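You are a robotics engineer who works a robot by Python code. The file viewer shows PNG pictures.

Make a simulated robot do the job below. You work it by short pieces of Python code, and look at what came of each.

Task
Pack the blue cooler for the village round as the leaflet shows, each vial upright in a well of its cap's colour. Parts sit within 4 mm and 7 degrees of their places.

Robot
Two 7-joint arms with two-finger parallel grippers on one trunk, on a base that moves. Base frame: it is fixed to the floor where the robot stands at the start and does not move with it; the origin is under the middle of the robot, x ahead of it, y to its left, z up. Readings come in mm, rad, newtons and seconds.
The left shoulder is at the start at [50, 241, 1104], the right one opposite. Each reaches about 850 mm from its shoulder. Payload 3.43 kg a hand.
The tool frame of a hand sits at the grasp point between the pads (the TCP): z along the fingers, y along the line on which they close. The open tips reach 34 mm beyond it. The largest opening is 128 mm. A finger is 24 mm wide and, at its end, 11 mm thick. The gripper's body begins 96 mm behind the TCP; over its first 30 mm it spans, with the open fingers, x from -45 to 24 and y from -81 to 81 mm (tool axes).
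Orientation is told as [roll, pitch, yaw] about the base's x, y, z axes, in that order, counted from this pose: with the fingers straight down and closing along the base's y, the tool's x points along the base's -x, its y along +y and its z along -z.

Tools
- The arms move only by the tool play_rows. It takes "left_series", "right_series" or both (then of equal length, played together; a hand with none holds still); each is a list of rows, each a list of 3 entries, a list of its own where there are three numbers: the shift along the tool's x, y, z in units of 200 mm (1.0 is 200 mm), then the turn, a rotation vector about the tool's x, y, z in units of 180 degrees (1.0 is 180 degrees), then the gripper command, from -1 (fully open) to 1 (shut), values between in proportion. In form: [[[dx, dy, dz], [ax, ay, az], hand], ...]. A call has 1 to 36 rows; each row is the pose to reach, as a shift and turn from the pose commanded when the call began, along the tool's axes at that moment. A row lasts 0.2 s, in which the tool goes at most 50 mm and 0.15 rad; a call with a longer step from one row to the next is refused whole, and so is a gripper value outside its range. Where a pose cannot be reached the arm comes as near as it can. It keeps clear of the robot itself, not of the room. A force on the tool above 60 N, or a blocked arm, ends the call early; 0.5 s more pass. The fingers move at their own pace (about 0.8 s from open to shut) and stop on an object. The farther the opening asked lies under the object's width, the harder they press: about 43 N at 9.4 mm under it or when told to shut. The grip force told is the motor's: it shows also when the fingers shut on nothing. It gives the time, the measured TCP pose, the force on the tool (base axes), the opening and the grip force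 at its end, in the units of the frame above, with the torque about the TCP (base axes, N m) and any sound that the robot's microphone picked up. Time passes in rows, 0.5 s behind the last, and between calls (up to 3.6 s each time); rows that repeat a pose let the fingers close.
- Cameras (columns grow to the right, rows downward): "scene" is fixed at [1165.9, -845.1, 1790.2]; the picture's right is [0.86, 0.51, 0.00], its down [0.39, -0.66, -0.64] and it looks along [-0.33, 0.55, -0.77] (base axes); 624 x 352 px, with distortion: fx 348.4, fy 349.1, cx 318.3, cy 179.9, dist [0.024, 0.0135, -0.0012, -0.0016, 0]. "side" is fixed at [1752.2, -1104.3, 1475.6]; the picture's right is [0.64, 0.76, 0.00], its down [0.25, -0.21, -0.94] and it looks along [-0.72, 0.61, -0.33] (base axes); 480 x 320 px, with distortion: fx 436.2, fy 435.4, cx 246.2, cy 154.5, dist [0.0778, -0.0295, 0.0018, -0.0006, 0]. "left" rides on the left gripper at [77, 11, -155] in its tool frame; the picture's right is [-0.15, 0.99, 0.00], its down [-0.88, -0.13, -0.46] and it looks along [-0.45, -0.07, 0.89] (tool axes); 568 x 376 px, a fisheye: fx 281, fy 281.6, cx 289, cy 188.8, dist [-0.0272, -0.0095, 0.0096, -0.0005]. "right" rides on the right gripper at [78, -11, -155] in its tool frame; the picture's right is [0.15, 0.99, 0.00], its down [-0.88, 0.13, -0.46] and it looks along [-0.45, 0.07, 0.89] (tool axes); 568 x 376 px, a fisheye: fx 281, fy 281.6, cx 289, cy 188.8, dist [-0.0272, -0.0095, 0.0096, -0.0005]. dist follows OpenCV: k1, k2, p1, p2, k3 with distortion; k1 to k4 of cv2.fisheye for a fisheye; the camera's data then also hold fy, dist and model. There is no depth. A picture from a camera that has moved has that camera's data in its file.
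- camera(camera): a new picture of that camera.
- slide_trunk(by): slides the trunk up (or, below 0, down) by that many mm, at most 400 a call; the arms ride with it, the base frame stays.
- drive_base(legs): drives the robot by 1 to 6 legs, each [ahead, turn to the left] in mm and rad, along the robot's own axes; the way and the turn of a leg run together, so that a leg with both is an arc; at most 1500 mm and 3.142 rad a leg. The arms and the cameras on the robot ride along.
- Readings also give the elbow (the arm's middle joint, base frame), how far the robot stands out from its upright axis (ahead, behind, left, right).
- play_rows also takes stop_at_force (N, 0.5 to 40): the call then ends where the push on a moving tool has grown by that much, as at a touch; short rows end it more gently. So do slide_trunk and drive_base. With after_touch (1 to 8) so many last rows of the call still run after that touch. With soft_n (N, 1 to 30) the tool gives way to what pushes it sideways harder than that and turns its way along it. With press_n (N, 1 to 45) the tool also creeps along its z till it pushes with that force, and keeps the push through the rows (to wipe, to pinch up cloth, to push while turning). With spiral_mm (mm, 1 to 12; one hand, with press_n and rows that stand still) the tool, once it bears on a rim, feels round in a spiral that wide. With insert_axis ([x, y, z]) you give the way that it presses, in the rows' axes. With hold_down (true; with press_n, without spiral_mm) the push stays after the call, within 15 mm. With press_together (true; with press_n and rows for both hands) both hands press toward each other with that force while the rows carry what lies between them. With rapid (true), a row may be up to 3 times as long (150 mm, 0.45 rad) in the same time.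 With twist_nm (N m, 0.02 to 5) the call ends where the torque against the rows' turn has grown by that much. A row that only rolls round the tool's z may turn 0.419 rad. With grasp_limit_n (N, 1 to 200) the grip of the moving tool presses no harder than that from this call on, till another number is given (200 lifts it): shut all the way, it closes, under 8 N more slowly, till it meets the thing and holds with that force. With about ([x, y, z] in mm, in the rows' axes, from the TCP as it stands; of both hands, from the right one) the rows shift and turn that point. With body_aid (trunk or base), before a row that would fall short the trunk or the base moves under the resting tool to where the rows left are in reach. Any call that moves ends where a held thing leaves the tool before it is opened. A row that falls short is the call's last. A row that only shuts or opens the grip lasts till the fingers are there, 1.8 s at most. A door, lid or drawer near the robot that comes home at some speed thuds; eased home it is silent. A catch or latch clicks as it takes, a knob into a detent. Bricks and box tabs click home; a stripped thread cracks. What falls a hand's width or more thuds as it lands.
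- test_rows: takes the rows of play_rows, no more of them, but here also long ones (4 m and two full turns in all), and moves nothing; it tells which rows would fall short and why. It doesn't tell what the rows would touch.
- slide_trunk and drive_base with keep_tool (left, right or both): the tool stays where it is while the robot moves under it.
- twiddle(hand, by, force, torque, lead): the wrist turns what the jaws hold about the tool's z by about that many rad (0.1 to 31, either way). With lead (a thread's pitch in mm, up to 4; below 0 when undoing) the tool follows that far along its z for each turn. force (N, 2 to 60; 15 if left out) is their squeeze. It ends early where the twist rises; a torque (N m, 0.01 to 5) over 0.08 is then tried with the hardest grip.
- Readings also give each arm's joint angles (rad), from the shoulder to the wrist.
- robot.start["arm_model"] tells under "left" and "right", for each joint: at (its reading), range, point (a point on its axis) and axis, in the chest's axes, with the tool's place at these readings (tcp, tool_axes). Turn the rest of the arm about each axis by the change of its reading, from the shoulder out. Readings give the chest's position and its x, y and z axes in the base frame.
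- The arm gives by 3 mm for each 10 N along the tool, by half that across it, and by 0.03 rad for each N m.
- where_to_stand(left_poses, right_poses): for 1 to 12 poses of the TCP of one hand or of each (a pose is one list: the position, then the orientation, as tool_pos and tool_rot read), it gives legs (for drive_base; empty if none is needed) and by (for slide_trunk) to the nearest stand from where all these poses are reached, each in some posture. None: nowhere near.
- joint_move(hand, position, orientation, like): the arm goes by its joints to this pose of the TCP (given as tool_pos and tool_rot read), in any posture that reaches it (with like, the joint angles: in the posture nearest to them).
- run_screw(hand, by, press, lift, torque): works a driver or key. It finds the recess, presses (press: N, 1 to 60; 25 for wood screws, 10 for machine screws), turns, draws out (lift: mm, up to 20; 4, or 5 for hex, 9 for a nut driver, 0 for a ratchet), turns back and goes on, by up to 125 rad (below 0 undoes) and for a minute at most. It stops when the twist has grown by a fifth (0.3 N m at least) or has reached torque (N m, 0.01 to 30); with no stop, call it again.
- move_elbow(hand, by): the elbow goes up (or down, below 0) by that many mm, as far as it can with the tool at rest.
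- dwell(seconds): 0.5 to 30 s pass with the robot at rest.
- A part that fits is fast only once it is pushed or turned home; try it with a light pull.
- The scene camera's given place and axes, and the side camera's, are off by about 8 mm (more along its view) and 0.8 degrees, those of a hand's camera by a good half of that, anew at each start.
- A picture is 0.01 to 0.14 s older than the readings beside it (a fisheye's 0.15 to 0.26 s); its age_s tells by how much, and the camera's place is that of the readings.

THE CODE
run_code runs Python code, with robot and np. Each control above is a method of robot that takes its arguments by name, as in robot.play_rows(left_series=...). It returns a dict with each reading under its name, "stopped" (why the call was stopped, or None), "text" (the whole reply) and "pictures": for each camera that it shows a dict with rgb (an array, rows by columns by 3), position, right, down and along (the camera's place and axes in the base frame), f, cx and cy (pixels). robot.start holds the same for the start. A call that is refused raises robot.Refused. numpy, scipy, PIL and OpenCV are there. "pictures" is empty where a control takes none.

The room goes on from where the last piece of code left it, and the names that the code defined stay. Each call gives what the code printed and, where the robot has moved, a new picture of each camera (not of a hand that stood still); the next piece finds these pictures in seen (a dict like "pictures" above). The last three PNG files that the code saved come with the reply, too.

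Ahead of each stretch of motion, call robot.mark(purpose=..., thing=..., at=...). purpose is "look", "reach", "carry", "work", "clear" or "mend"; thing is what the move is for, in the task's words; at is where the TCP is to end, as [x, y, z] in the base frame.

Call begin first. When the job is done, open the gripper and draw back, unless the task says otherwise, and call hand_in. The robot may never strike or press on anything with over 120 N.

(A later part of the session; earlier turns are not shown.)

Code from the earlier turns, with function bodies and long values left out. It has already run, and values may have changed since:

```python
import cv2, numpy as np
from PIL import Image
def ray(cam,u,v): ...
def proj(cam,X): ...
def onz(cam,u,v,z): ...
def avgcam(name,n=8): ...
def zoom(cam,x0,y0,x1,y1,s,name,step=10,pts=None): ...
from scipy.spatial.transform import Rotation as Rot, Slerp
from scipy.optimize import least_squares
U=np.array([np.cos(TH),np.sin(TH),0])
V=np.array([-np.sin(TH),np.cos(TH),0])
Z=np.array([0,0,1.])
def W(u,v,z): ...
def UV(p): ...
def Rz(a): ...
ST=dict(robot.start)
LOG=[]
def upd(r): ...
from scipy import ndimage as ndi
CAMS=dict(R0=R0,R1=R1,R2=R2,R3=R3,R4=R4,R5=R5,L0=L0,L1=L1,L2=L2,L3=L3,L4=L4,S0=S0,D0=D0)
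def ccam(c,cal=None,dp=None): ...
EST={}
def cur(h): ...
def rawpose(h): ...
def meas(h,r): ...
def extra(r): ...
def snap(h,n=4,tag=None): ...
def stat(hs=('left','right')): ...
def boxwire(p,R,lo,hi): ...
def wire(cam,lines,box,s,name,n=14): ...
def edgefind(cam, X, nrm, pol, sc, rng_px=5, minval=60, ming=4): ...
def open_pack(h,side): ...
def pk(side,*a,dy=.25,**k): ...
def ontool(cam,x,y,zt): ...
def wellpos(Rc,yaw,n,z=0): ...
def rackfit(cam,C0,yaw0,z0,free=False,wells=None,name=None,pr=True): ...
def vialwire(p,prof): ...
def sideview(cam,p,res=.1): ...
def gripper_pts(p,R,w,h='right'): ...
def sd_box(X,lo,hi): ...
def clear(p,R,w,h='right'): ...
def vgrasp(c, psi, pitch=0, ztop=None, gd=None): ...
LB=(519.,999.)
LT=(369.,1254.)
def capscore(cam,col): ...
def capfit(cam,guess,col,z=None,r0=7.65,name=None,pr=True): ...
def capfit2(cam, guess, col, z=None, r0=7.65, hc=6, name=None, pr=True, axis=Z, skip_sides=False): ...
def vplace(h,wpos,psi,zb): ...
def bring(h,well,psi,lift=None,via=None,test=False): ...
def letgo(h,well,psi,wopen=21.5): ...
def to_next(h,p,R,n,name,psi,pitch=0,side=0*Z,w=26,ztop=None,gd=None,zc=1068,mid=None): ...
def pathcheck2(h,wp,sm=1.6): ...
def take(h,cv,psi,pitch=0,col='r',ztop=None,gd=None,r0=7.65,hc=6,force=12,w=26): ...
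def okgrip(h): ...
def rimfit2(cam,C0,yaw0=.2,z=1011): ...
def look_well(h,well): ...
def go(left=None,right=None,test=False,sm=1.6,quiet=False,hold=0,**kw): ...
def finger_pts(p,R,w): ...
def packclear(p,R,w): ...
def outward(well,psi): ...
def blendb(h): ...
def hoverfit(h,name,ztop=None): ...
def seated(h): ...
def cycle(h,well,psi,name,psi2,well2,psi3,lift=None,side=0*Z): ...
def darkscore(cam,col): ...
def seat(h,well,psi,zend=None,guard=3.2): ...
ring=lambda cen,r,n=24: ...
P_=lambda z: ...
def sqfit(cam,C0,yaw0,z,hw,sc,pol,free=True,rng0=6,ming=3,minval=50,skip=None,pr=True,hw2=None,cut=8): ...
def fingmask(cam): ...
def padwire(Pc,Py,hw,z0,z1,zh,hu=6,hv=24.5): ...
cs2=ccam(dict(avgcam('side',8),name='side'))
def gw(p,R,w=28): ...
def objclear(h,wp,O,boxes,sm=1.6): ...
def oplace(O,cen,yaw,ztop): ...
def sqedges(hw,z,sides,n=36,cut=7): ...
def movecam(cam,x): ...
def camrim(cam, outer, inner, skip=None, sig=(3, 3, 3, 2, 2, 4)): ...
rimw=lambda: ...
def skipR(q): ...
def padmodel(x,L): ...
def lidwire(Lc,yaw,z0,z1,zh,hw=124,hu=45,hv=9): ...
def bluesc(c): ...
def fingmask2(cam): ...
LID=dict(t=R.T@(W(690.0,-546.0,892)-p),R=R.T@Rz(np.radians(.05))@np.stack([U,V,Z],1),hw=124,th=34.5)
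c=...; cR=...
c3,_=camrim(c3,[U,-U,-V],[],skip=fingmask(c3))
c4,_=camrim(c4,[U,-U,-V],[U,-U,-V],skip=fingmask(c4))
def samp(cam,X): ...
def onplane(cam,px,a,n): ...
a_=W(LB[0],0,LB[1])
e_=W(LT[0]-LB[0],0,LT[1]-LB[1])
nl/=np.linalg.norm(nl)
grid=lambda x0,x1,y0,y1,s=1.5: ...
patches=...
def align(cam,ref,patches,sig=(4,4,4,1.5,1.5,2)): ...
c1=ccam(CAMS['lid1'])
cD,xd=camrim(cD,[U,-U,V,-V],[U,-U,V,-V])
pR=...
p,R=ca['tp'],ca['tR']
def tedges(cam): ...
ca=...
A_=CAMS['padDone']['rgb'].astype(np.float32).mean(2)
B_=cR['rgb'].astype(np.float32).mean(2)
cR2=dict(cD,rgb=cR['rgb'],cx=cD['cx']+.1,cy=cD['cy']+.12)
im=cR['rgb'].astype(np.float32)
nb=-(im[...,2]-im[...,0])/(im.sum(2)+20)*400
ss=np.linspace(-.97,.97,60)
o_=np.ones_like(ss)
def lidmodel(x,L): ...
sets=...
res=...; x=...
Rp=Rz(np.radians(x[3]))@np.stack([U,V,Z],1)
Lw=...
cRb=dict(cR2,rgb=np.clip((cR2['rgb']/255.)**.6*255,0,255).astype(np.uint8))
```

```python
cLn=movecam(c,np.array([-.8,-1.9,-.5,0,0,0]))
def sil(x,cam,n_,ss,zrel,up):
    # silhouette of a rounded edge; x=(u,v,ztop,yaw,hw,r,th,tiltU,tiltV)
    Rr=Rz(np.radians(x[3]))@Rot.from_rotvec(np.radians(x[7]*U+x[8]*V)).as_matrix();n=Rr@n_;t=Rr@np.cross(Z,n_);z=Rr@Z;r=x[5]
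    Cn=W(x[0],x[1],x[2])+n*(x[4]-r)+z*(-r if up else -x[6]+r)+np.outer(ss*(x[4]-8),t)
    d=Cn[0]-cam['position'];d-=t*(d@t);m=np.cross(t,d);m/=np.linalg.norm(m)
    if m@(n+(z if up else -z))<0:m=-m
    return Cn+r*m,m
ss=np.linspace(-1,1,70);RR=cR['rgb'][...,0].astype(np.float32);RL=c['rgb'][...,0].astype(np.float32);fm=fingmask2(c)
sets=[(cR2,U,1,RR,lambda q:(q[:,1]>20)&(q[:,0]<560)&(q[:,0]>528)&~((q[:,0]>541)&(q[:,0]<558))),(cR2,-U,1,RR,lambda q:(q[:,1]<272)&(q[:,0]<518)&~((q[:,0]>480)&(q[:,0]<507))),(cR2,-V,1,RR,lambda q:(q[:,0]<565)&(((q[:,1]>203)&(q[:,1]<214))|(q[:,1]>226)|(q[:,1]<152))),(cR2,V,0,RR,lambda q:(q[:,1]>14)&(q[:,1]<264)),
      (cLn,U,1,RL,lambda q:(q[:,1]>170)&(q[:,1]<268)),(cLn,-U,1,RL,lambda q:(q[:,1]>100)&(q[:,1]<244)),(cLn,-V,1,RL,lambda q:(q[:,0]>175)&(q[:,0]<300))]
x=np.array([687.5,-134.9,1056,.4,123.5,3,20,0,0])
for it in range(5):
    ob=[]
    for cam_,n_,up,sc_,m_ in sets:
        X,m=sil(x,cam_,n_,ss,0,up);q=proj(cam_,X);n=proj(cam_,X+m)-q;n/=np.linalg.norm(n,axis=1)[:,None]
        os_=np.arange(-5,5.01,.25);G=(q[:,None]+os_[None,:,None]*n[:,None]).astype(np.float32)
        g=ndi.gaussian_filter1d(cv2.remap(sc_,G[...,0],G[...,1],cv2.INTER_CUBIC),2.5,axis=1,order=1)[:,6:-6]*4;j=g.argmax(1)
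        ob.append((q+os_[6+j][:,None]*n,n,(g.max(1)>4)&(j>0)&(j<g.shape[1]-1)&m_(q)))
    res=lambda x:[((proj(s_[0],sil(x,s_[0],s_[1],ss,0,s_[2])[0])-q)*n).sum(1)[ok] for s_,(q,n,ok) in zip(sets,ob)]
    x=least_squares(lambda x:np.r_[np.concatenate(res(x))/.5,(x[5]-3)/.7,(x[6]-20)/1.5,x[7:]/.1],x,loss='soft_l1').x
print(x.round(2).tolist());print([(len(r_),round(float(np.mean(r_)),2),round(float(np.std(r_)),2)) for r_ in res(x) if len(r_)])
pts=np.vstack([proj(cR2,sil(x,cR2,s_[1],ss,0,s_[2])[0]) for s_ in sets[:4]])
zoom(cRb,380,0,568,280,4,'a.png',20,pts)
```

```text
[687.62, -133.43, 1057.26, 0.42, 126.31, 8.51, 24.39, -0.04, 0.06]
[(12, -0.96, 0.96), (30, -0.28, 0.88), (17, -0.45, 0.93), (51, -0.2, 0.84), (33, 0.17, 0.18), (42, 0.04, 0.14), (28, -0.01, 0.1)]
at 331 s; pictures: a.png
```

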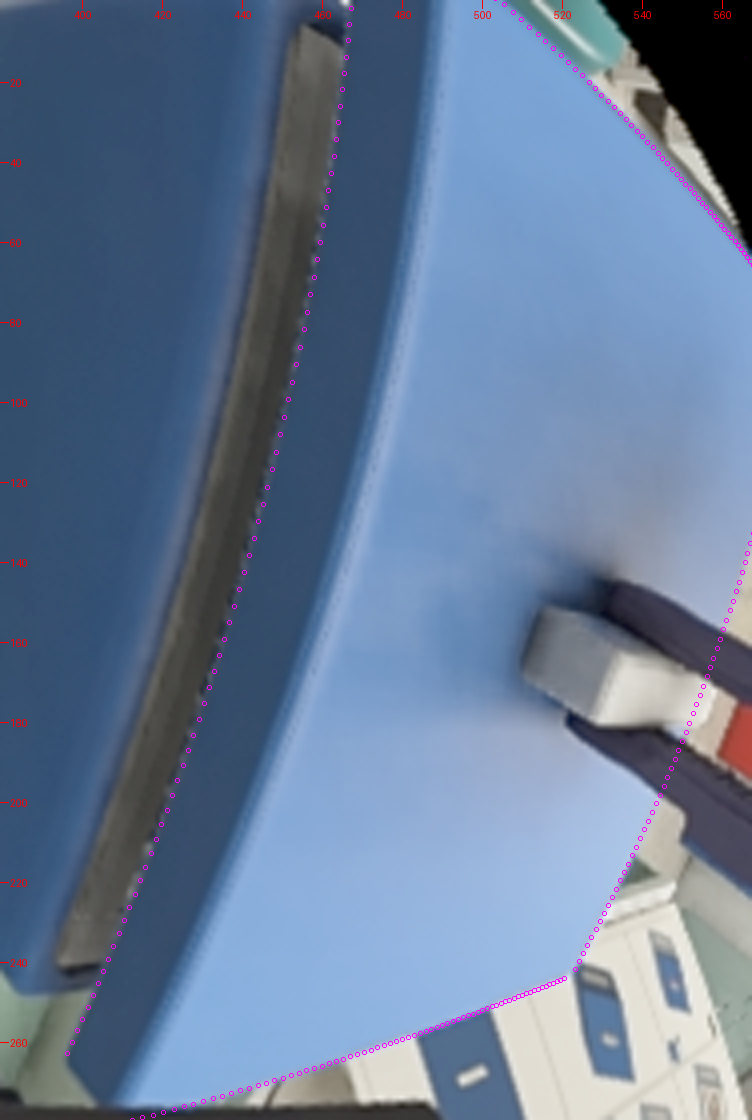

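```python
def lidfit(sets,x,tp=1.):
    for it in range(5):
        ob=[]
        for cam_,n_,up,sc_,m_ in sets:
            X,m=sil(x,cam_,n_,ss,0,up);q=proj(cam_,X);n=proj(cam_,X+m)-q;n/=np.linalg.norm(n,axis=1)[:,None]
            os_=np.arange(-5,5.01,.25);G=(q[:,None]+os_[None,:,None]*n[:,None]).astype(np.float32)
            g=ndi.gaussian_filter1d(cv2.remap(sc_,G[...,0],G[...,1],cv2.INTER_CUBIC),2.5,axis=1,order=1)[:,6:-6]*4;j=g.argmax(1)
            ob.append((q+os_[6+j][:,None]*n,n,(g.max(1)>4)&(j>0)&(j<g.shape[1]-1)&m_(q)))
        res=lambda x:[((proj(s_[0],sil(x,s_[0],s_[1],ss,0,s_[2])[0])-q)*n).sum(1)[ok] for s_,(q,n,ok) in zip(sets,ob)]
        x=least_squares(lambda x:np.r_[np.concatenate(res(x))/.5,(x[5]-3)/.02,(x[6]-20)/1.,x[7:]/tp],x,loss='soft_l1').x
    print(x.round(2).tolist());print([(len(r_),round(float(np.mean(r_)),2),round(float(np.std(r_)),2)) for r_ in res(x) if len(r_)]);return x,res(x)
x0=np.array([687.5,-134.9,1056,.4,123.5,3,20,0,0])
x,rs=lidfit(sets,x0)
for r_ in rs[:4]:print(r_[::3].round(1))
x2,rs=lidfit(sets[:4],x0)
print('hand rpy from reading',np.degrees(Rot.from_matrix(np.stack([U,V,Z],1).T@rawpose('left')[1]@LID['R']).as_euler('xyz')).round(2))
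csc=ccam(dict(avgcam('scene',8),name='scene'));zoom(csc,270,70,385,180,9,'a.png')
```

```text
[687.55, -134.09, 1055.55, 0.48, 124.99, 3.0, 21.19, -0.19, 0.02]
[(11, -0.84, 0.76), (30, -0.15, 0.87), (16, -0.33, 0.46), (52, -0.21, 0.9), (34, 0.16, 0.21), (42, 0.01, 0.12), (27, 0.0, 0.05)]
[-2.5 -0.5 -0.5 -0.5]
[-1.9 -2.4 -0.1 -2.1  0.2  0.2  0.2  0.4  0.4  0.4]
[-0.1 -0.1 -0.3 -0.3 -0.2 -0.5]
[-0.4 -0.3  0.2 -1.1  0.2  0.4  0.5 -0.   0.7  0.3 -2.5  0.8  0.3 -0.2
 -0.2  0.6 -0.4 -0.4]
[656.78, -334.96, 965.49, 2.55, 220.08, 3.0, 20.24, -1.31, -1.83]
[(10, 0.06, 0.34), (28, -0.14, 0.74), (15, -0.4, 1.24), (48, -0.11, 0.67)]
hand rpy from reading [-9.000e-02 -2.000e-02 -8.952e+01]
at 331 s; pictures: a.png
```

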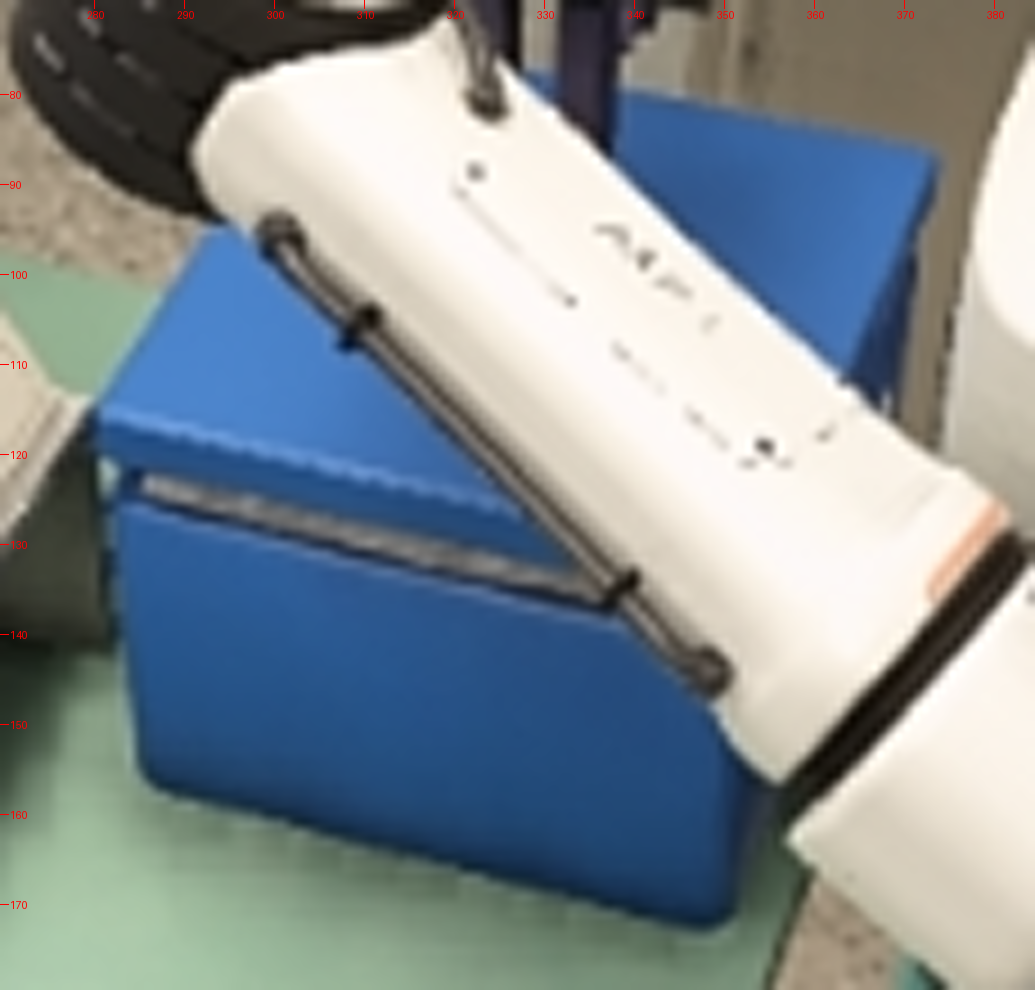

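```python
h='left';p,R=cur(h);d=-.4*U+1.4*V;Rn=Rz(np.radians(-.28))@R;p_start=p.copy()
robot.mark(purpose='carry',thing='blue lid onto the cooler',at=list(map(float,p+d-23.5*Z)))
r=go(left=[(p+d-6*Z,Rn,None,4),(p+d-19*Z,Rn,None,4),(p+d-28*Z,Rn,None,2.5)],stop_at_force=8,hold=2,sm=1.2)
print('went down',(p_start-cur(h)[0])[2])
sR=snap('right',6,'lid3R');zoom(dict(rgb=np.clip((sR['rgb']/255.)**.6*255,0,255).astype(np.uint8)),340,0,568,280,4,'b.png')
cs=ccam(dict(avgcam('side',8),name='side'));zoom(cs,230,100,330,200,9,'c.png')
```

```text
left err [-0.2 -1.3 10.1] [-0.07 -0.07 -0.15]
rows 12 stopped
  > stopped in row 9 (left hand): the force on the tool changed by as much as was asked; the commanded pose now lies on the row's line, as far along as the tool got
left uvz [ 688.  -133.4 1077.1] rpy [ -0.1   0.1 -90. ] w 17.3 gf 43.2 F [ 0.1 -0.2 -2.5] M [-0.02  0.12 -0.03] q [ 1.97 -0.23 -1.7   1.4   2.   -1.44  0.02] elb [ 701. -433. 1345.]
went down 17.901000000000067
at 333 s; pictures: scene, left, side, b.png, c.png
```

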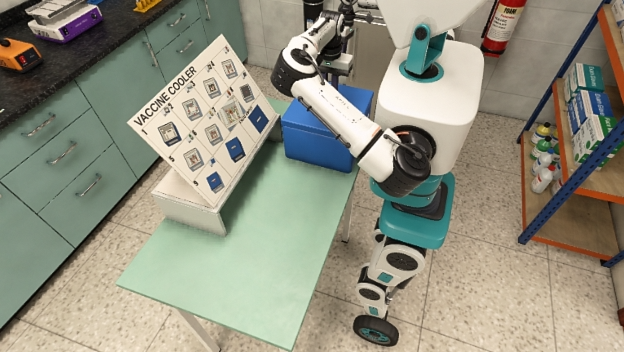

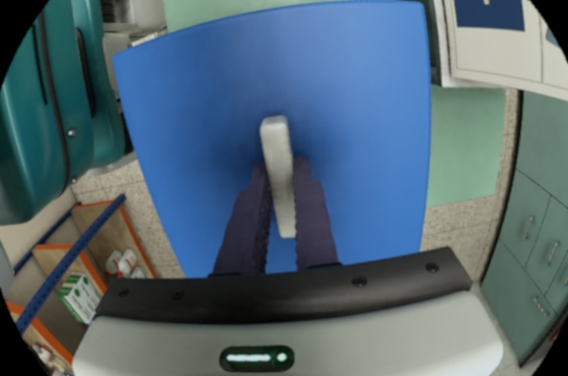

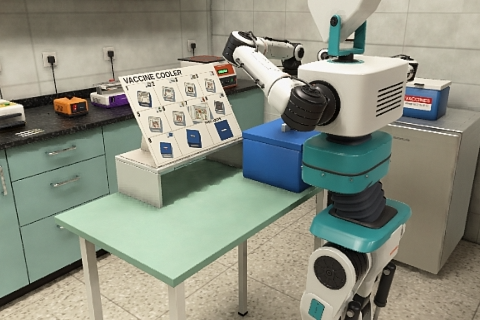

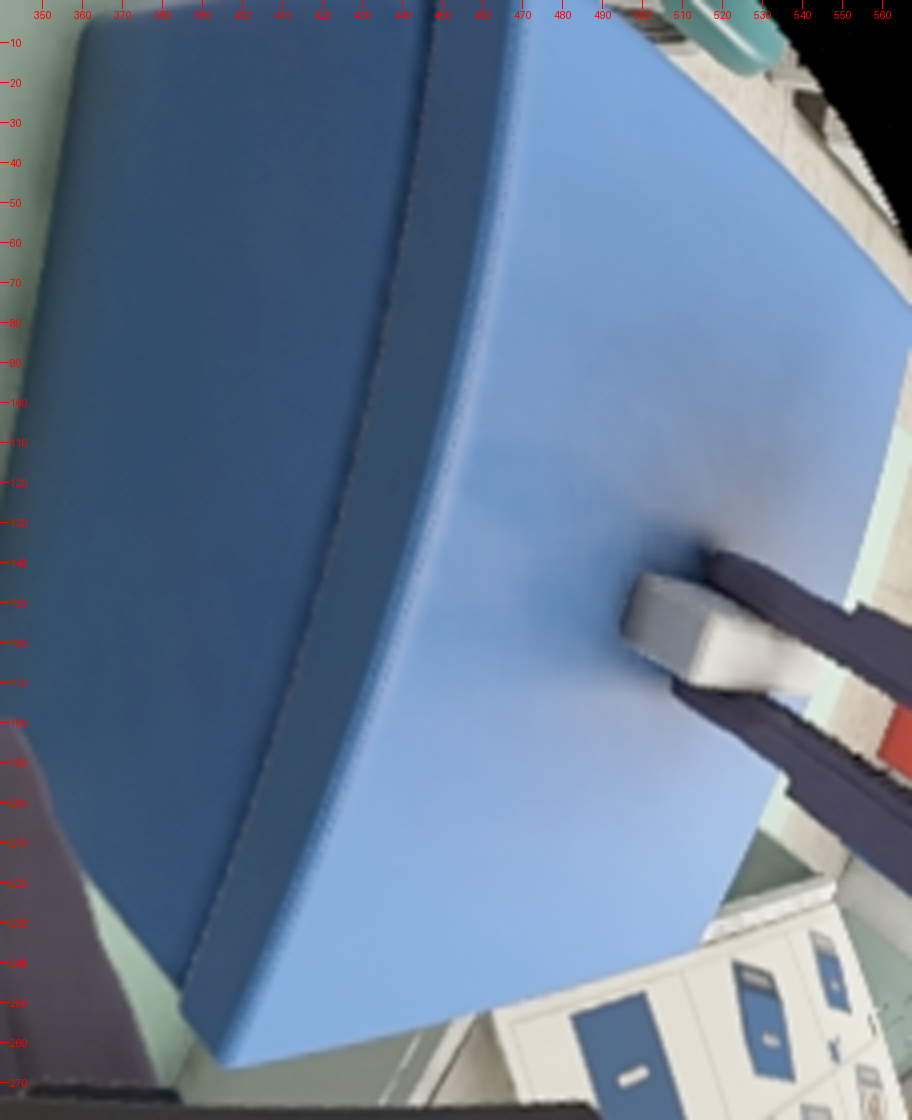

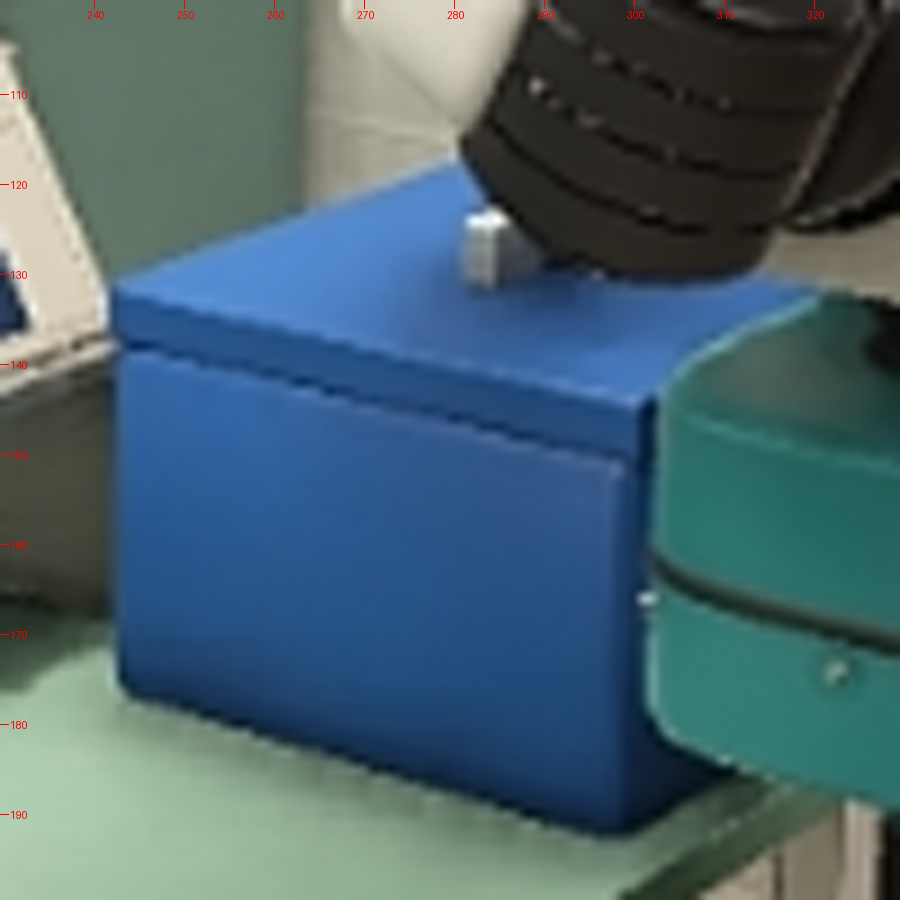

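```python
s=snap('left',8,'lid3');c=ccam(s);sR=snap('right',8,'lid3R')
B_=sR['rgb'].astype(np.float32).mean(2)
for (x0_,x1,y0,y1) in [(70,230,20,130),(200,330,5,110),(500,556,246,272),(345,375,5,200)]:
    w_=np.eye(2,3,dtype=np.float32);cc_,w_=cv2.findTransformECC(A_[y0:y1,x0_:x1],B_[y0:y1,x0_:x1],w_,cv2.MOTION_TRANSLATION,(3,100,1e-6),None,3);print(round(cc_,3),w_[:,2].round(2))
print('now',tedges(c),UV(c['tp']))
ca=align(c,c3,[onplane(c,grid(450,520,16,76),a_,nl)],sig=(4,4,4,.05,.05,.05));print(UV(ca['tp']),tedges(ca))
cR3=dict(cR2,rgb=sR['rgb']);RR=sR['rgb'][...,0].astype(np.float32);RL=c['rgb'][...,0].astype(np.float32)
sets3=[(cR3,U,1,RR,lambda q:(q[:,1]>22)&(q[:,0]<562)),(cR3,-U,1,RR,lambda q:(q[:,1]<272)&(q[:,0]<510)&(q[:,0]>410)),(cR3,-V,1,RR,lambda q:(q[:,0]<565)&(((q[:,1]>196)&(q[:,1]<205))|(q[:,1]<146))),
      (ca,U,1,RL,lambda q:(q[:,1]>170)&(q[:,1]<268)),(ca,-U,1,RL,lambda q:(q[:,1]>100)&(q[:,1]<244)),(ca,-V,1,RL,lambda q:(q[:,0]>175)&(q[:,0]<300))]
x3,rs=lidfit(sets3,np.array([687.1,-133,1037.5,.2,125,3,21,0,0]))
Rp=Rz(np.radians(x3[3]))@np.stack([U,V,Z],1)
cRb=dict(cR3,rgb=np.clip((cR3['rgb']/255.)**.6*255,0,255).astype(np.uint8))
wire(cRb,[(boxwire(W(*x3[:3]),Rp,(-125,-125,-21),(125,125,0)),(255,0,255))]+rimw(),(370,130,568,280),6,'a.png',60)
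Rc_=Rz(np.radians(.2))@np.stack([U,V,Z],1)
wire(cD,[(boxwire(W(687.1,-132.3,986),Rc_,(-6.5,-25,0),(6.5,25,14)),(255,255,0)),(boxwire(W(687.1,-132.3,986),Rc_,(-95.5,-95.5,0),(95.5,95.5,.01)),(255,0,255))],(455,110,545,170),12,'b.png',60)
```

```text
0.959 [-0.05  0.22]
0.977 [0.28 0.26]
0.989 [0.26 0.05]
0.979 [0.31 0.24]
now {'far': (309.26, 30), 'right': (45.0, 30), 'near': (833.19, 10)} [ 688.  -133.4 1077.1]
align [ 0.75  0.25 -1.4   0.   -0.    0.  ] cost 1.5 from 38.9
[ 688.7 -133.2 1075.7] {'far': (311.64, 30), 'right': (43.96, 30), 'near': (833.38, 10)}
[688.67, -133.19, 1038.81, -0.07, 123.53, 3.0, 20.0, 0.27, 0.34]
[(43, 0.02, 0.19), (51, -0.19, 0.72), (26, 0.07, 0.21), (34, -0.03, 0.17), (42, 0.04, 0.21), (28, -0.02, 0.07)]
at 333 s; pictures: a.png, b.png
```

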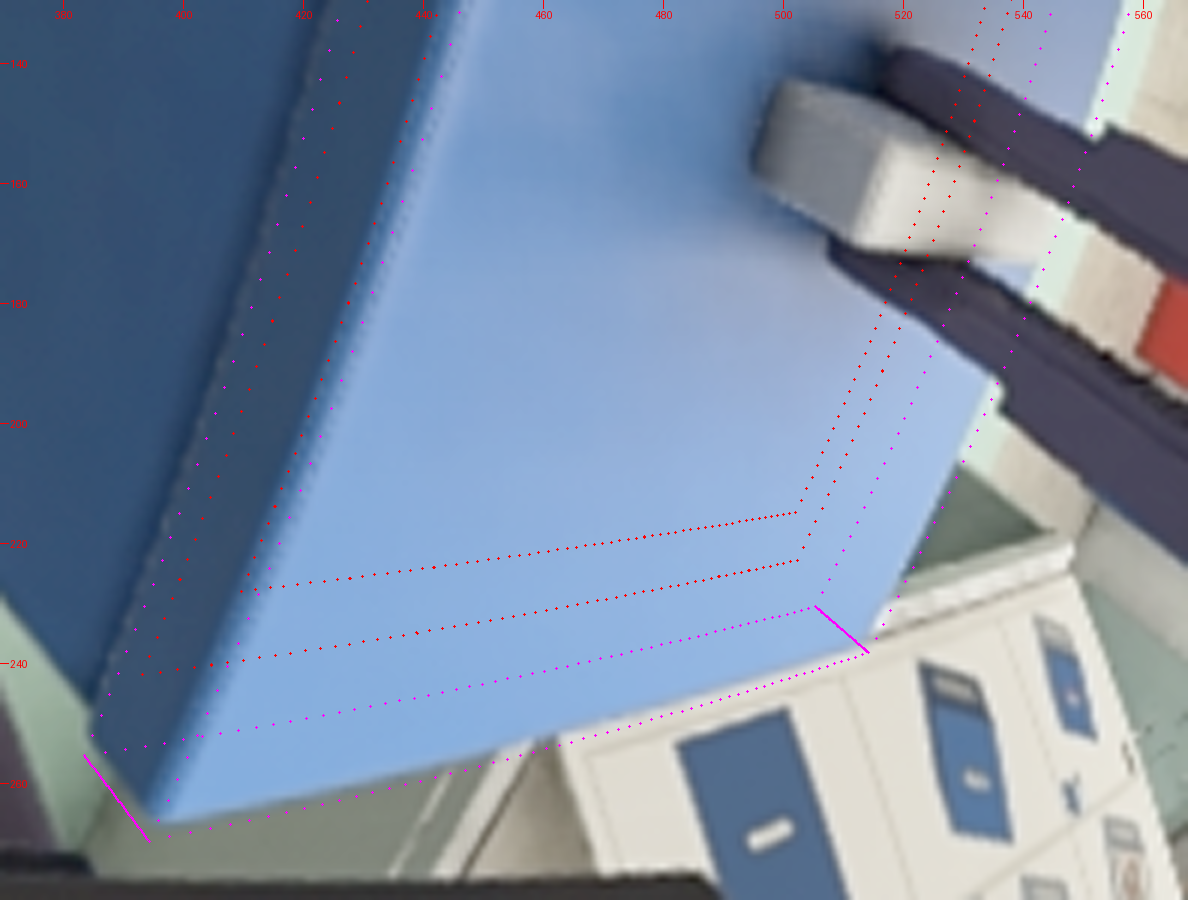

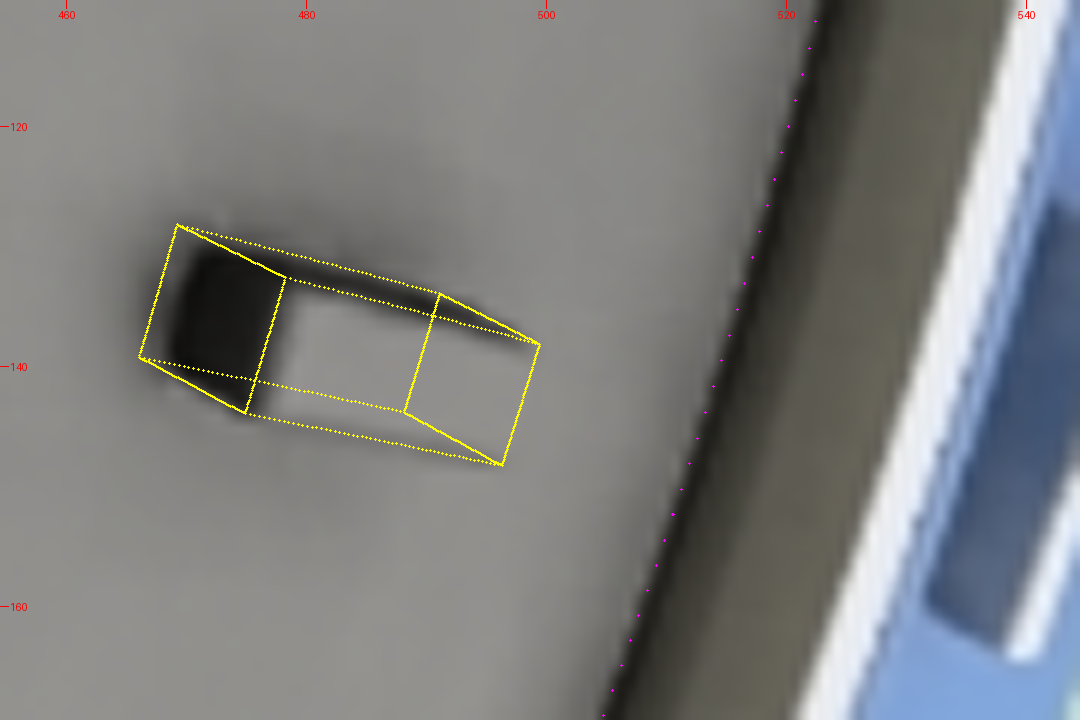

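```python
h='left';p,R=cur(h);z_before=ca['tp'][2]
robot.mark(purpose='work',thing='blue lid, pressed home',at=list(map(float,p-4.5*Z)))
r=upd(robot.play_rows(left_series=[[[0,0,0],[0,0,0],1]]*6,press_n=25));print(r['text'][:1500])
EST[h]=meas(h,r);stat([h])
s=snap('left',8,'lid4');c=ccam(s);sR=snap('right',8,'lid4R')
ca=align(c,c3,[onplane(c,grid(452,520,16,76),a_,nl)],sig=(4,4,4,.05,.05,.05));print(UV(ca['tp']),'down by',z_before-ca['tp'][2])
zoom(dict(rgb=np.clip((sR['rgb']/255.)**.6*255,0,255).astype(np.uint8)),340,0,568,280,4,'b.png')
cs=ccam(dict(avgcam('side',8),name='side'));zoom(cs,230,100,330,200,9,'c.png')
```

```text
time: 334.5
left_tool_pos: [700.9, 0.3, 1077.1]
left_tool_rot: [-0.001, 0.002, 1.762]
left_contact_force: [0.3, -2.6, 20.9]
left_mean force: [-0.02, -0.83, 16.34]
left_moment: [-0.23, -0.24, -0.06]
left_grip_width: 17.3
left_grasp_force: 43.0
left_joint angles: [1.969, -0.232, -1.695, 1.396, 1.995, -1.438, 0.014]
left_elbow: [769.5, -287.7, 1345.9]
right_tool_pos: [619.2, 227.2, 1036.8]
right_tool_rot: [0.261, -0.001, -2.953]
right_contact_force: [-0.1, -0.5, 0.2]
right_mean force: [0.08, -0.14, 0.07]
right_moment: [-0.01, 0.01, 0.01]
right_grip_width: 24.0
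right_grasp_force: 0.1
right_joint angles: [1.356, 1.468, -1.23, 1.888, -1.312, 1.59, -2.712]
right_elbow: [864.1, 437.7, 1226.0]
left joints allow a turn about the tool's z of: [2.967, -1.222]
trunk travel left (down, up): [-402.0, -1.0]
robot x, y, heading: [1063.3, -82.8, -2.957]
stands out: [425.0, 280.0, 303.0, 607.0]
chest position: [1063.6, -82.1, 1230.4]
chest axes: [[-0.9836, -0.1805, 0.0012], [0.1805, -0.9836, -0.0006], [0.0013, -0.0004, 1.0]]
left uvz [ 688.1 -133.4 1077.1] rpy [ -0.1   0.1 -90. ] w 17.3 gf 43.0 F [-0.2 -2.6 20.9] M [-0.27 -0.19 -0.06] q [ 1.97 -0.23 -1.7   1.4   2.   -1.44  0.01] elb [ 700. -429. 1346.]
align [ 0.67  0.1  -1.53  0.   -0.    0.  ] cost 1.5 from 23.8
[ 688.8 -133.3 1075.6] down by 0.12285584319215559
at 335 s; pictures: scene, side, b.png, c.png
```

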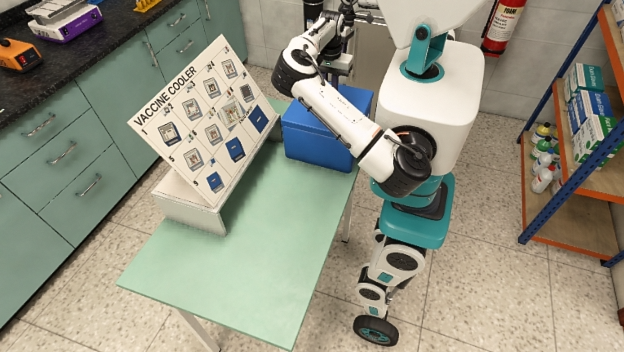

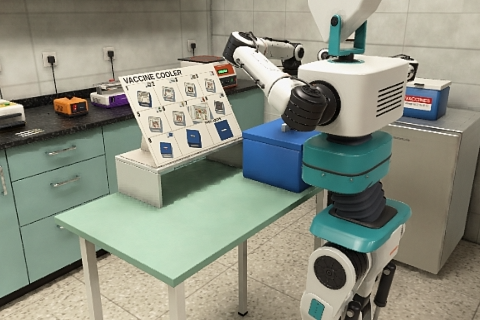

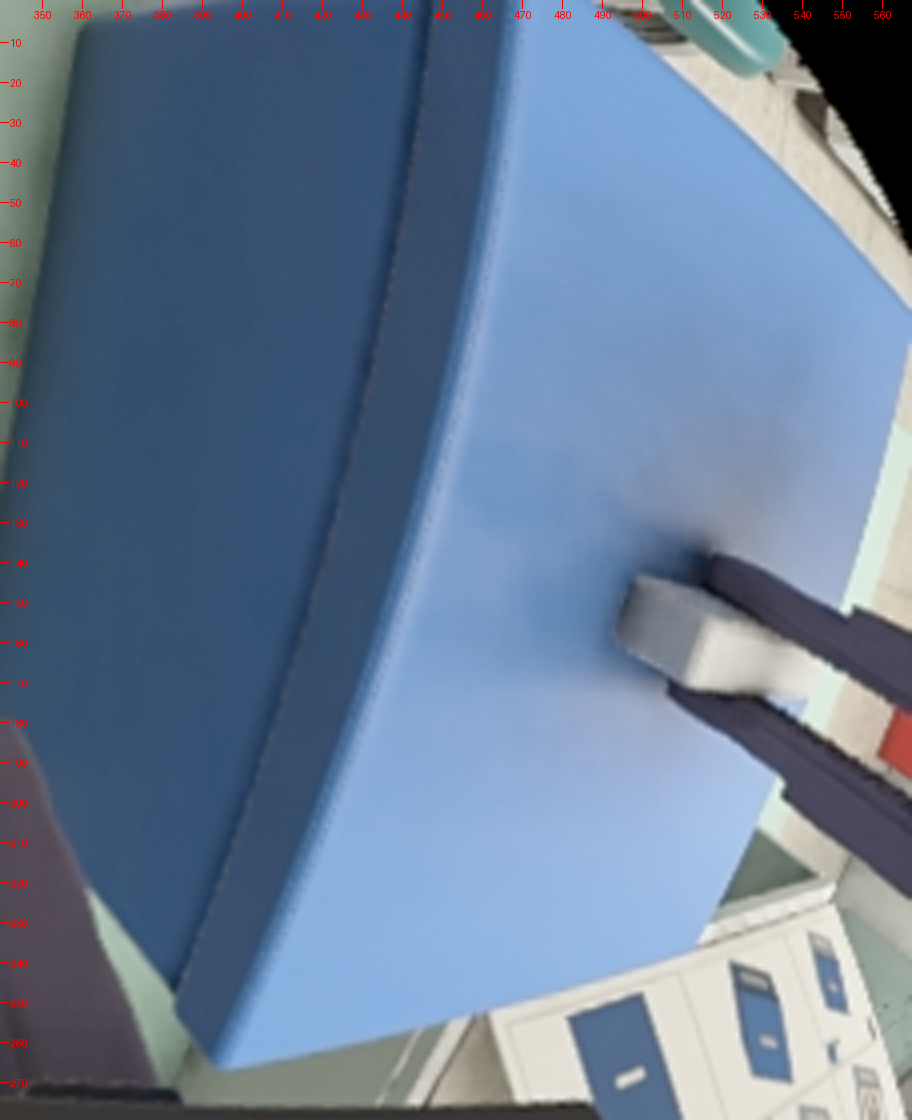

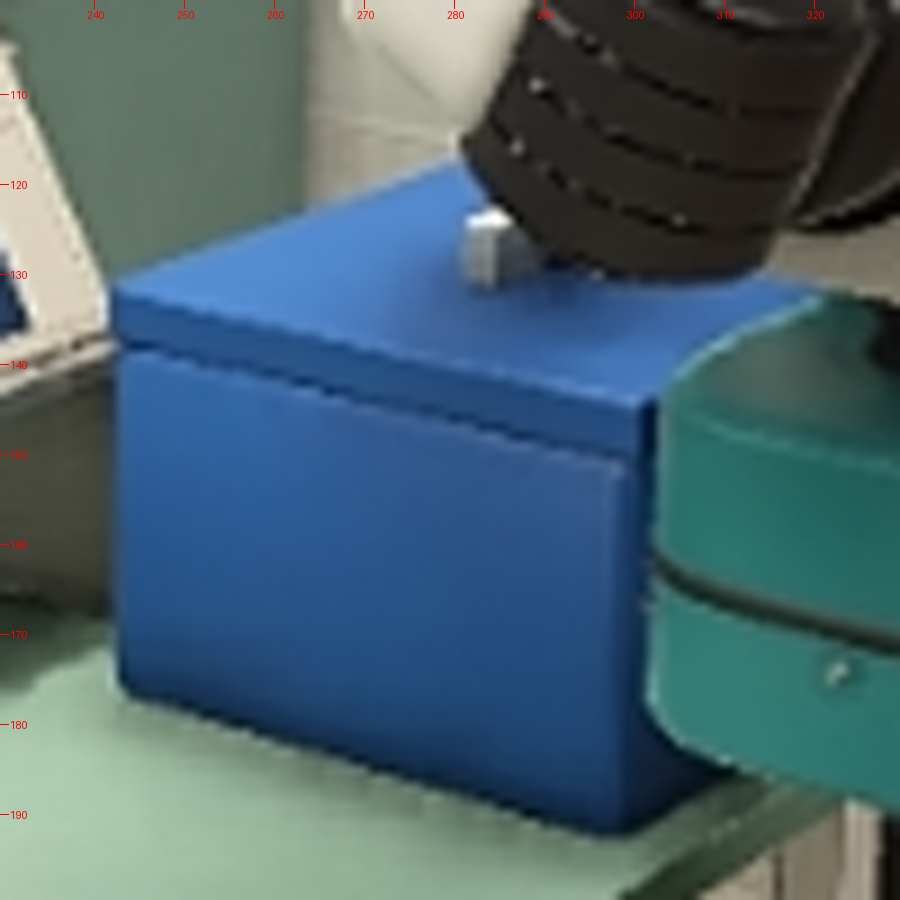

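```python
cs=ccam(dict(avgcam('side',16),name='side'))
zs=np.arange(985,1050,1.);us=np.arange(590,770,1.)
def prof(cam,v):
    X=np.array([[W(u,v+(u-687)*.0035,z) for u in us] for z in zs]).reshape(-1,3);q=proj(cam,X)
    g=cam['rgb'].astype(np.float32);return np.stack([ndi.map_coordinates(g[...,k],[q[:,1],q[:,0]],order=3).reshape(len(zs),-1).mean(1) for k in range(3)],1)
P0=prof(cs2,-257);P1=prof(cs,-257)
for z,a,b in zip(zs,P0,P1):
    if z>=996:print(int(z),a.round().astype(int),b.round().astype(int))
for nm,X in [('white outer',W(680,-246,1011)),('white inner',W(680,-230.7,1011))]:
    o=cs['position'];d=X-o;t=(-257-o@V)/(d@V);print(nm,'appears at z',round((o+d*t)[2],1))
```

```text
996 [ 56 103 166] [ 50  94 151]
997 [ 56 104 167] [ 50  94 151]
998 [ 57 104 167] [ 49  94 151]
999 [ 58 105 168] [ 49  94 151]
1000 [ 58 106 169] [ 49  94 151]
1001 [ 59 107 170] [ 50  94 151]
1002 [ 59 107 171] [ 50  94 151]
1003 [ 60 108 172] [ 50  94 151]
1004 [ 61 108 172] [ 51  95 151]
1005 [ 62 110 173] [ 52  95 152]
1006 [ 64 111 174] [ 54  97 153]
1007 [ 67 113 175] [ 57 100 156]
1008 [ 70 115 176] [ 61 103 158]
1009 [ 74 117 176] [ 64 105 159]
1010 [ 79 120 175] [ 63 104 157]
1011 [ 87 125 177] [ 58  98 150]
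1012 [101 135 183] [ 50  89 140]
1013 [122 153 194] [ 40  79 128]
1014 [150 176 210] [ 32  70 119]
1015 [181 203 229] [ 28  66 115]
1016 [210 227 245] [ 29  67 116]
1017 [231 244 256] [ 33  72 120]
1018 [241 252 259] [ 37  76 125]
1019 [240 248 252] [ 41  80 129]
1020 [230 235 238] [ 42  82 131]
1021 [212 217 218] [ 41  82 131]
1022 [193 197 196] [ 40  81 131]
1023 [176 180 178] [ 39  81 130]
1024 [165 168 165] [ 39  81 131]
1025 [159 163 158] [ 39  81 131]
1026 [158 162 157] [ 39  81 132]
1027 [159 164 158] [ 39  81 132]
1028 [161 166 160] [ 37  80 131]
1029 [162 167 161] [ 35  78 130]
1030 [162 167 161] [ 34  77 130]
1031 [161 166 160] [ 35  79 132]
1032 [160 165 159] [ 39  83 138]
1033 [159 164 158] [ 46  91 148]
1034 [158 164 157] [ 56 102 159]
1035 [158 164 157] [ 65 112 171]
1036 [159 164 157] [ 72 120 180]
1037 [158 164 157] [ 77 125 186]
1038 [158 163 156] [ 78 126 188]
1039 [156 162 154] [ 77 126 188]
1040 [155 160 153] [ 75 124 187]
1041 [154 159 152] [ 74 123 186]
1042 [155 160 152] [ 73 122 185]
1043 [157 162 154] [ 73 122 185]
1044 [159 164 156] [ 73 122 185]
1045 [161 166 158] [ 73 122 185]
1046 [161 166 157] [ 74 122 185]
1047 [159 165 156] [ 74 122 184]
1048 [157 162 153] [ 74 122 184]
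1049 [154 160 150] [ 74 122 183]
white outer appears at z 1015.3
white inner appears at z 1021.2
at 335 s; pictures: none, as the robot has not moved
```

```python
z_before=ca['tp'][2]
r=upd(robot.play_rows(left_series=[[[0,0,0],[0,0,0],1]]*7,press_n=40));extra(r)
EST[h]=meas(h,r);stat([h]);print(ST.get('left_mean force'));print([l for l in r['text'].split('\n') if 'ound' in l or 'click' in l])
s=snap('left',8,'lid5');c=ccam(s)
ca=align(c,c3,[onplane(c,grid(452,520,16,76),a_,nl)],sig=(4,4,4,.05,.05,.05));print(UV(ca['tp']),'down by',z_before-ca['tp'][2])
cs=ccam(dict(avgcam('side',16),name='side'));P2=prof(cs,-257)
for z,a,b in zip(zs,P1,P2):
    if 1006<=z<=1018 or 1030<=z<=1038:print(int(z),a.round().astype(int),b.round().astype(int))
```

```text
left uvz [ 688.1 -133.4 1077.1] rpy [  0.1   0.  -90. ] w 17.3 gf 43.3 F [ 0.  -3.  34.3] M [-0.45 -0.25 -0.12] q [ 1.97 -0.23 -1.7   1.39  1.99 -1.44  0.01] elb [ 698. -432. 1344.]
[0.24, -2.08, 33.93]
[]
align [ 0.75 -0.03 -1.59  0.   -0.    0.  ] cost 1.0 from 24.4
[ 688.8 -133.5 1075.5] down by 0.066558685778773
1006 [ 54  97 153] [ 54  97 153]
1007 [ 57 100 156] [ 58 100 156]
1008 [ 61 103 158] [ 61 103 158]
1009 [ 64 105 159] [ 64 105 159]
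1010 [ 63 104 157] [ 63 104 157]
1011 [ 58  98 150] [ 59  98 150]
1012 [ 50  89 140] [ 50  89 140]
1013 [ 40  79 128] [ 40  78 128]
1014 [ 32  70 119] [ 32  70 119]
1015 [ 28  66 115] [ 28  66 115]
1016 [ 29  67 116] [ 29  67 116]
1017 [ 33  72 120] [ 33  72 120]
1018 [ 37  76 125] [ 37  77 125]
1030 [ 34  77 130] [ 34  77 130]
1031 [ 35  79 132] [ 35  79 132]
1032 [ 39  83 138] [ 39  83 138]
1033 [ 46  91 148] [ 46  91 147]
1034 [ 56 102 159] [ 56 102 159]
1035 [ 65 112 171] [ 65 112 171]
1036 [ 72 120 180] [ 73 120 180]
1037 [ 77 125 186] [ 77 125 186]
1038 [ 78 126 188] [ 78 127 189]
at 336 s; pictures: scene, side
```

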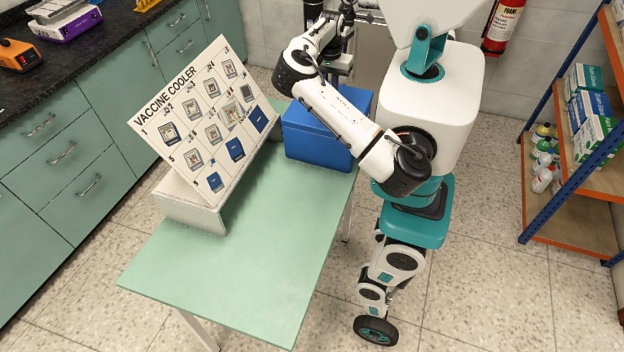

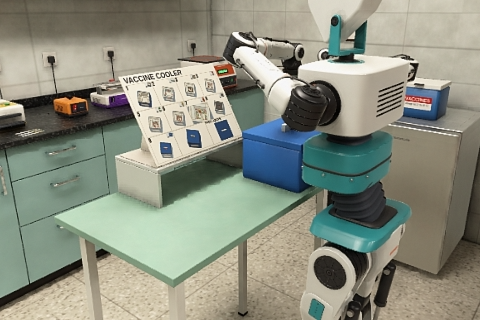

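```python
r=upd(robot.dwell(seconds=.5));F0=ST['left_mean force'][2];print('force now',ST['left_mean force'])
up=max(0,(F0+3.5)*.3)+2.5;print('rise',up)
robot.mark(purpose='work',thing='blue lid, light pull to check it',at=list(map(float,cur(h)[0]+2*Z)))
n=int(np.ceil(up/2.6));rows=[[[0,0,-up*(i+1)/n/200],[0,0,0],1] for i in range(n)]+[[[0,0,-up/200],[0,0,0],1]]*2
r=upd(robot.play_rows(left_series=rows,stop_at_force=float(min(40,F0+3.5+7))));extra(r)
EST[h]=meas(h,r);stat([h]);print(ST.get('left_mean force'))
z_before=ca['tp'][2];s=snap('left',8,'lid6');c=ccam(s)
ca=align(c,c3,[onplane(c,grid(452,520,16,76),a_,nl)],sig=(4,4,4,.05,.05,.05));print(UV(ca['tp']),'up by',ca['tp'][2]-z_before)
cs=ccam(dict(avgcam('side',16),name='side'));P3=prof(cs,-257)
for z,a,b in zip(zs,P2,P3):
    if 1008<=z<=1020 or 1030<=z<=1040:print(int(z),a.round().astype(int),b.round().astype(int))
```

```text
force now [-0.12, -2.08, 35.74]
rise 14.272
left uvz [ 688.1 -133.4 1077.1] rpy [  0.1   0.  -90. ] w 17.3 gf 42.4 F [0.4 0.3 4.6] M [-0.1  -0.06 -0.04] q [ 1.97 -0.23 -1.69  1.4   1.99 -1.44  0.02] elb [ 700. -429. 1342.]
[0.2, 0.65, 5.45]
align [ 0.77 -0.04 -1.53  0.   -0.    0.  ] cost 1.5 from 24.1
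[ 688.9 -133.5 1075.6] up by 0.06581608261990368
1008 [ 61 103 158] [ 61 103 157]
1009 [ 64 105 159] [ 63 105 158]
1010 [ 63 104 157] [ 63 103 156]
1011 [ 59  98 150] [ 58  98 149]
1012 [ 50  89 140] [ 50  88 139]
1013 [ 40  78 128] [ 40  78 128]
1014 [ 32  70 119] [ 32  70 119]
1015 [ 28  66 115] [ 28  66 114]
1016 [ 29  67 116] [ 29  67 115]
1017 [ 33  72 120] [ 33  71 119]
1018 [ 37  77 125] [ 37  76 124]
1019 [ 41  80 129] [ 40  80 128]
1020 [ 42  82 131] [ 42  81 130]
1030 [ 34  77 130] [ 34  77 130]
1031 [ 35  79 132] [ 35  78 132]
1032 [ 39  83 138] [ 39  83 138]
1033 [ 46  91 147] [ 46  91 147]
1034 [ 56 102 159] [ 55 101 159]
1035 [ 65 112 171] [ 65 111 170]
1036 [ 73 120 180] [ 72 120 179]
1037 [ 77 125 186] [ 76 124 185]
1038 [ 78 127 189] [ 78 126 188]
1039 [ 77 126 188] [ 77 125 188]
1040 [ 75 124 187] [ 75 123 186]
at 338 s; pictures: scene, side
```

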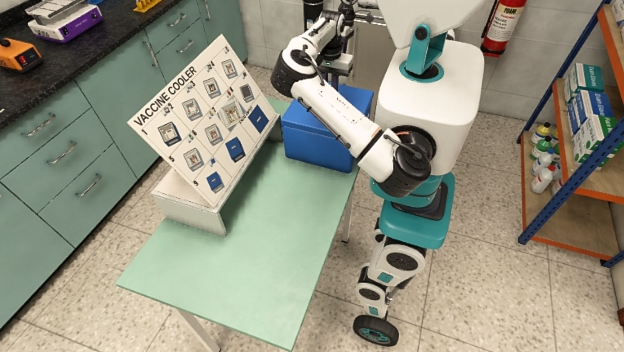

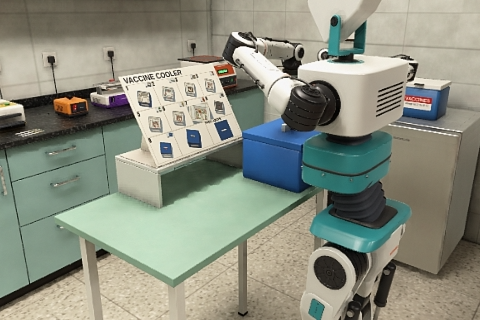

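```python
up=6.2;n=3;rows=[[[0,0,-up*(i+1)/n/200],[0,0,0],1] for i in range(n)]+[[[0,0,-up/200],[0,0,0],1]]*2
r=upd(robot.play_rows(left_series=rows,stop_at_force=15));extra(r)
EST[h]=meas(h,r);stat([h]);print(ST.get('left_mean force'))
z_seat=ca['tp'][2];s=snap('left',8,'lid7');c=ccam(s)
ca=align(c,c3,[onplane(c,grid(452,520,16,76),a_,nl)],sig=(4,4,4,.05,.05,.05));print(UV(ca['tp']),'up by',ca['tp'][2]-z_seat)
cs=ccam(dict(avgcam('side',16),name='side'));P3=prof(cs,-257)
for z,a,b in zip(zs,P2,P3):
    if 1008<=z<=1022 or 1030<=z<=1042:print(int(z),a.round().astype(int),b.round().astype(int))
```

```text
left uvz [ 688.1 -131.8 1077.9] rpy [  0.1   0.  -90. ] w 17.3 gf 43.2 F [ 0.   0.7 -3.2] M [ 0.01 -0.01  0.01] q [ 1.97 -0.23 -1.68  1.4   1.99 -1.44  0.02] elb [ 702. -431. 1345.]
[-0.08, 0.5, -3.8]
align [ 0.28 -1.84 -0.75  0.    0.    0.  ] cost 2.5 from 213.6
[ 688.4 -133.7 1077.2] up by 1.5814182746112238
1008 [ 61 103 158] [ 59  99 152]
1009 [ 64 105 159] [ 62 101 153]
1010 [ 63 104 157] [ 64 101 152]
1011 [ 59  98 150] [ 62  99 147]
1012 [ 50  89 140] [ 58  93 140]
1013 [ 40  78 128] [ 52  85 131]
1014 [ 32  70 119] [ 45  78 121]
1015 [ 28  66 115] [ 39  72 114]
1016 [ 29  67 116] [ 36  68 111]
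1017 [ 33  72 120] [ 35  69 111]
1018 [ 37  77 125] [ 37  71 114]
1019 [ 41  80 129] [ 39  75 119]
1020 [ 42  82 131] [ 41  78 123]
1021 [ 41  82 131] [ 42  80 126]
1022 [ 40  81 131] [ 42  81 128]
1030 [ 34  77 130] [ 37  79 131]
1031 [ 35  79 132] [ 35  78 130]
1032 [ 39  83 138] [ 34  77 130]
1033 [ 46  91 147] [ 35  79 133]
1034 [ 56 102 159] [ 39  83 139]
1035 [ 65 112 171] [ 46  92 148]
1036 [ 73 120 180] [ 56 102 160]
1037 [ 77 125 186] [ 66 112 172]
1038 [ 78 127 189] [ 73 120 181]
1039 [ 77 126 188] [ 77 125 186]
1040 [ 75 124 187] [ 77 126 188]
1041 [ 74 123 186] [ 76 125 187]
1042 [ 73 122 185] [ 74 123 186]
at 340 s; pictures: scene, side
```

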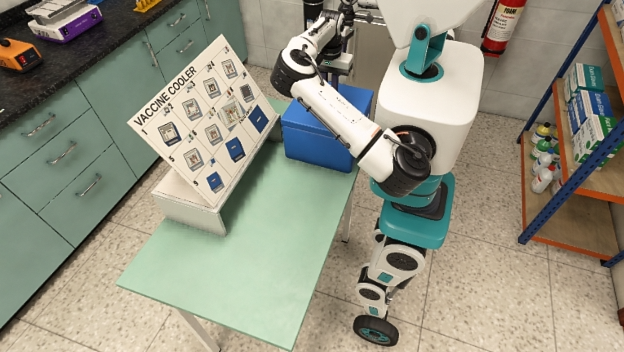

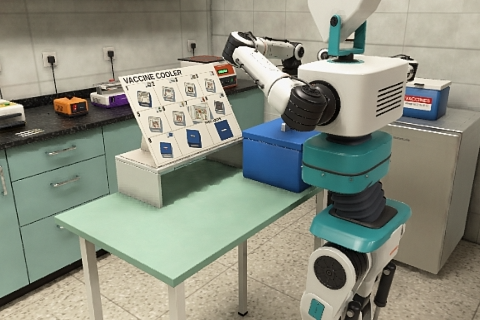

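```python
e1=e_/np.linalg.norm(e_);Ln=np.linalg.norm(e_)
def leafview(cam,v0,v1,s0,s1,res=.25):
    vs=np.arange(v0,v1,res);ss_=np.arange(s1,s0,-res);S,VV=np.meshgrid(ss_,vs,indexing='ij')
    X=(a_+S[...,None]*e1+VV[...,None]*V).reshape(-1,3);q=proj(cam,X).astype(np.float32).reshape(S.shape+(2,))
    return cv2.remap(cam['rgb'],q[...,0],q[...,1],cv2.INTER_CUBIC)
def best(vc,sc_):
    out=[]
    for i,L in enumerate(LOG):
        if L['name'] not in('left','right'):continue
        cm=ccam(L);X=a_+sc_*e1+vc*V;q=proj(cm,np.array([X,X+e1,X+V]))
        if (X-cm['position'])@cm['along']>20 and 25<q[0,0]<545 and 15<q[0,1]<240 and (cm['position']-X)@U>0:out.append((abs(np.linalg.det(q[1:]-q[0])),i))
    return sorted(out)[::-1][:4]
b9=best(-560,45);b10=best(-420,45);b11=best(-270,45);print(b9,b10,b11)
Image.fromarray(np.hstack([leafview(ccam(LOG[i]),-618,-490,0,100,.3) for _,i in b9[:3]])).save('a.png')
Image.fromarray(np.vstack([leafview(ccam(LOG[i]),-510,-185,0,100,.3) for i in (b10[0][1],b10[1][1],b11[0][1])])).save('b.png')
```

```text
[(np.float64(0.5082075870001878), 8), (np.float64(0.25648059544330387), 7), (np.float64(0.20230829077591944), 18), (np.float64(0.11679078506219714), 6)] [(np.float64(0.2640551375416295), 7), (np.float64(0.16962822658119758), 6)] [(np.float64(1.8896483908301622), 80), (np.float64(1.214120563215689), 53), (np.float64(0.3399699553508836), 31), (np.float64(0.3399699553508836), 25)]
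at 340 s; pictures: a.png, b.png
```

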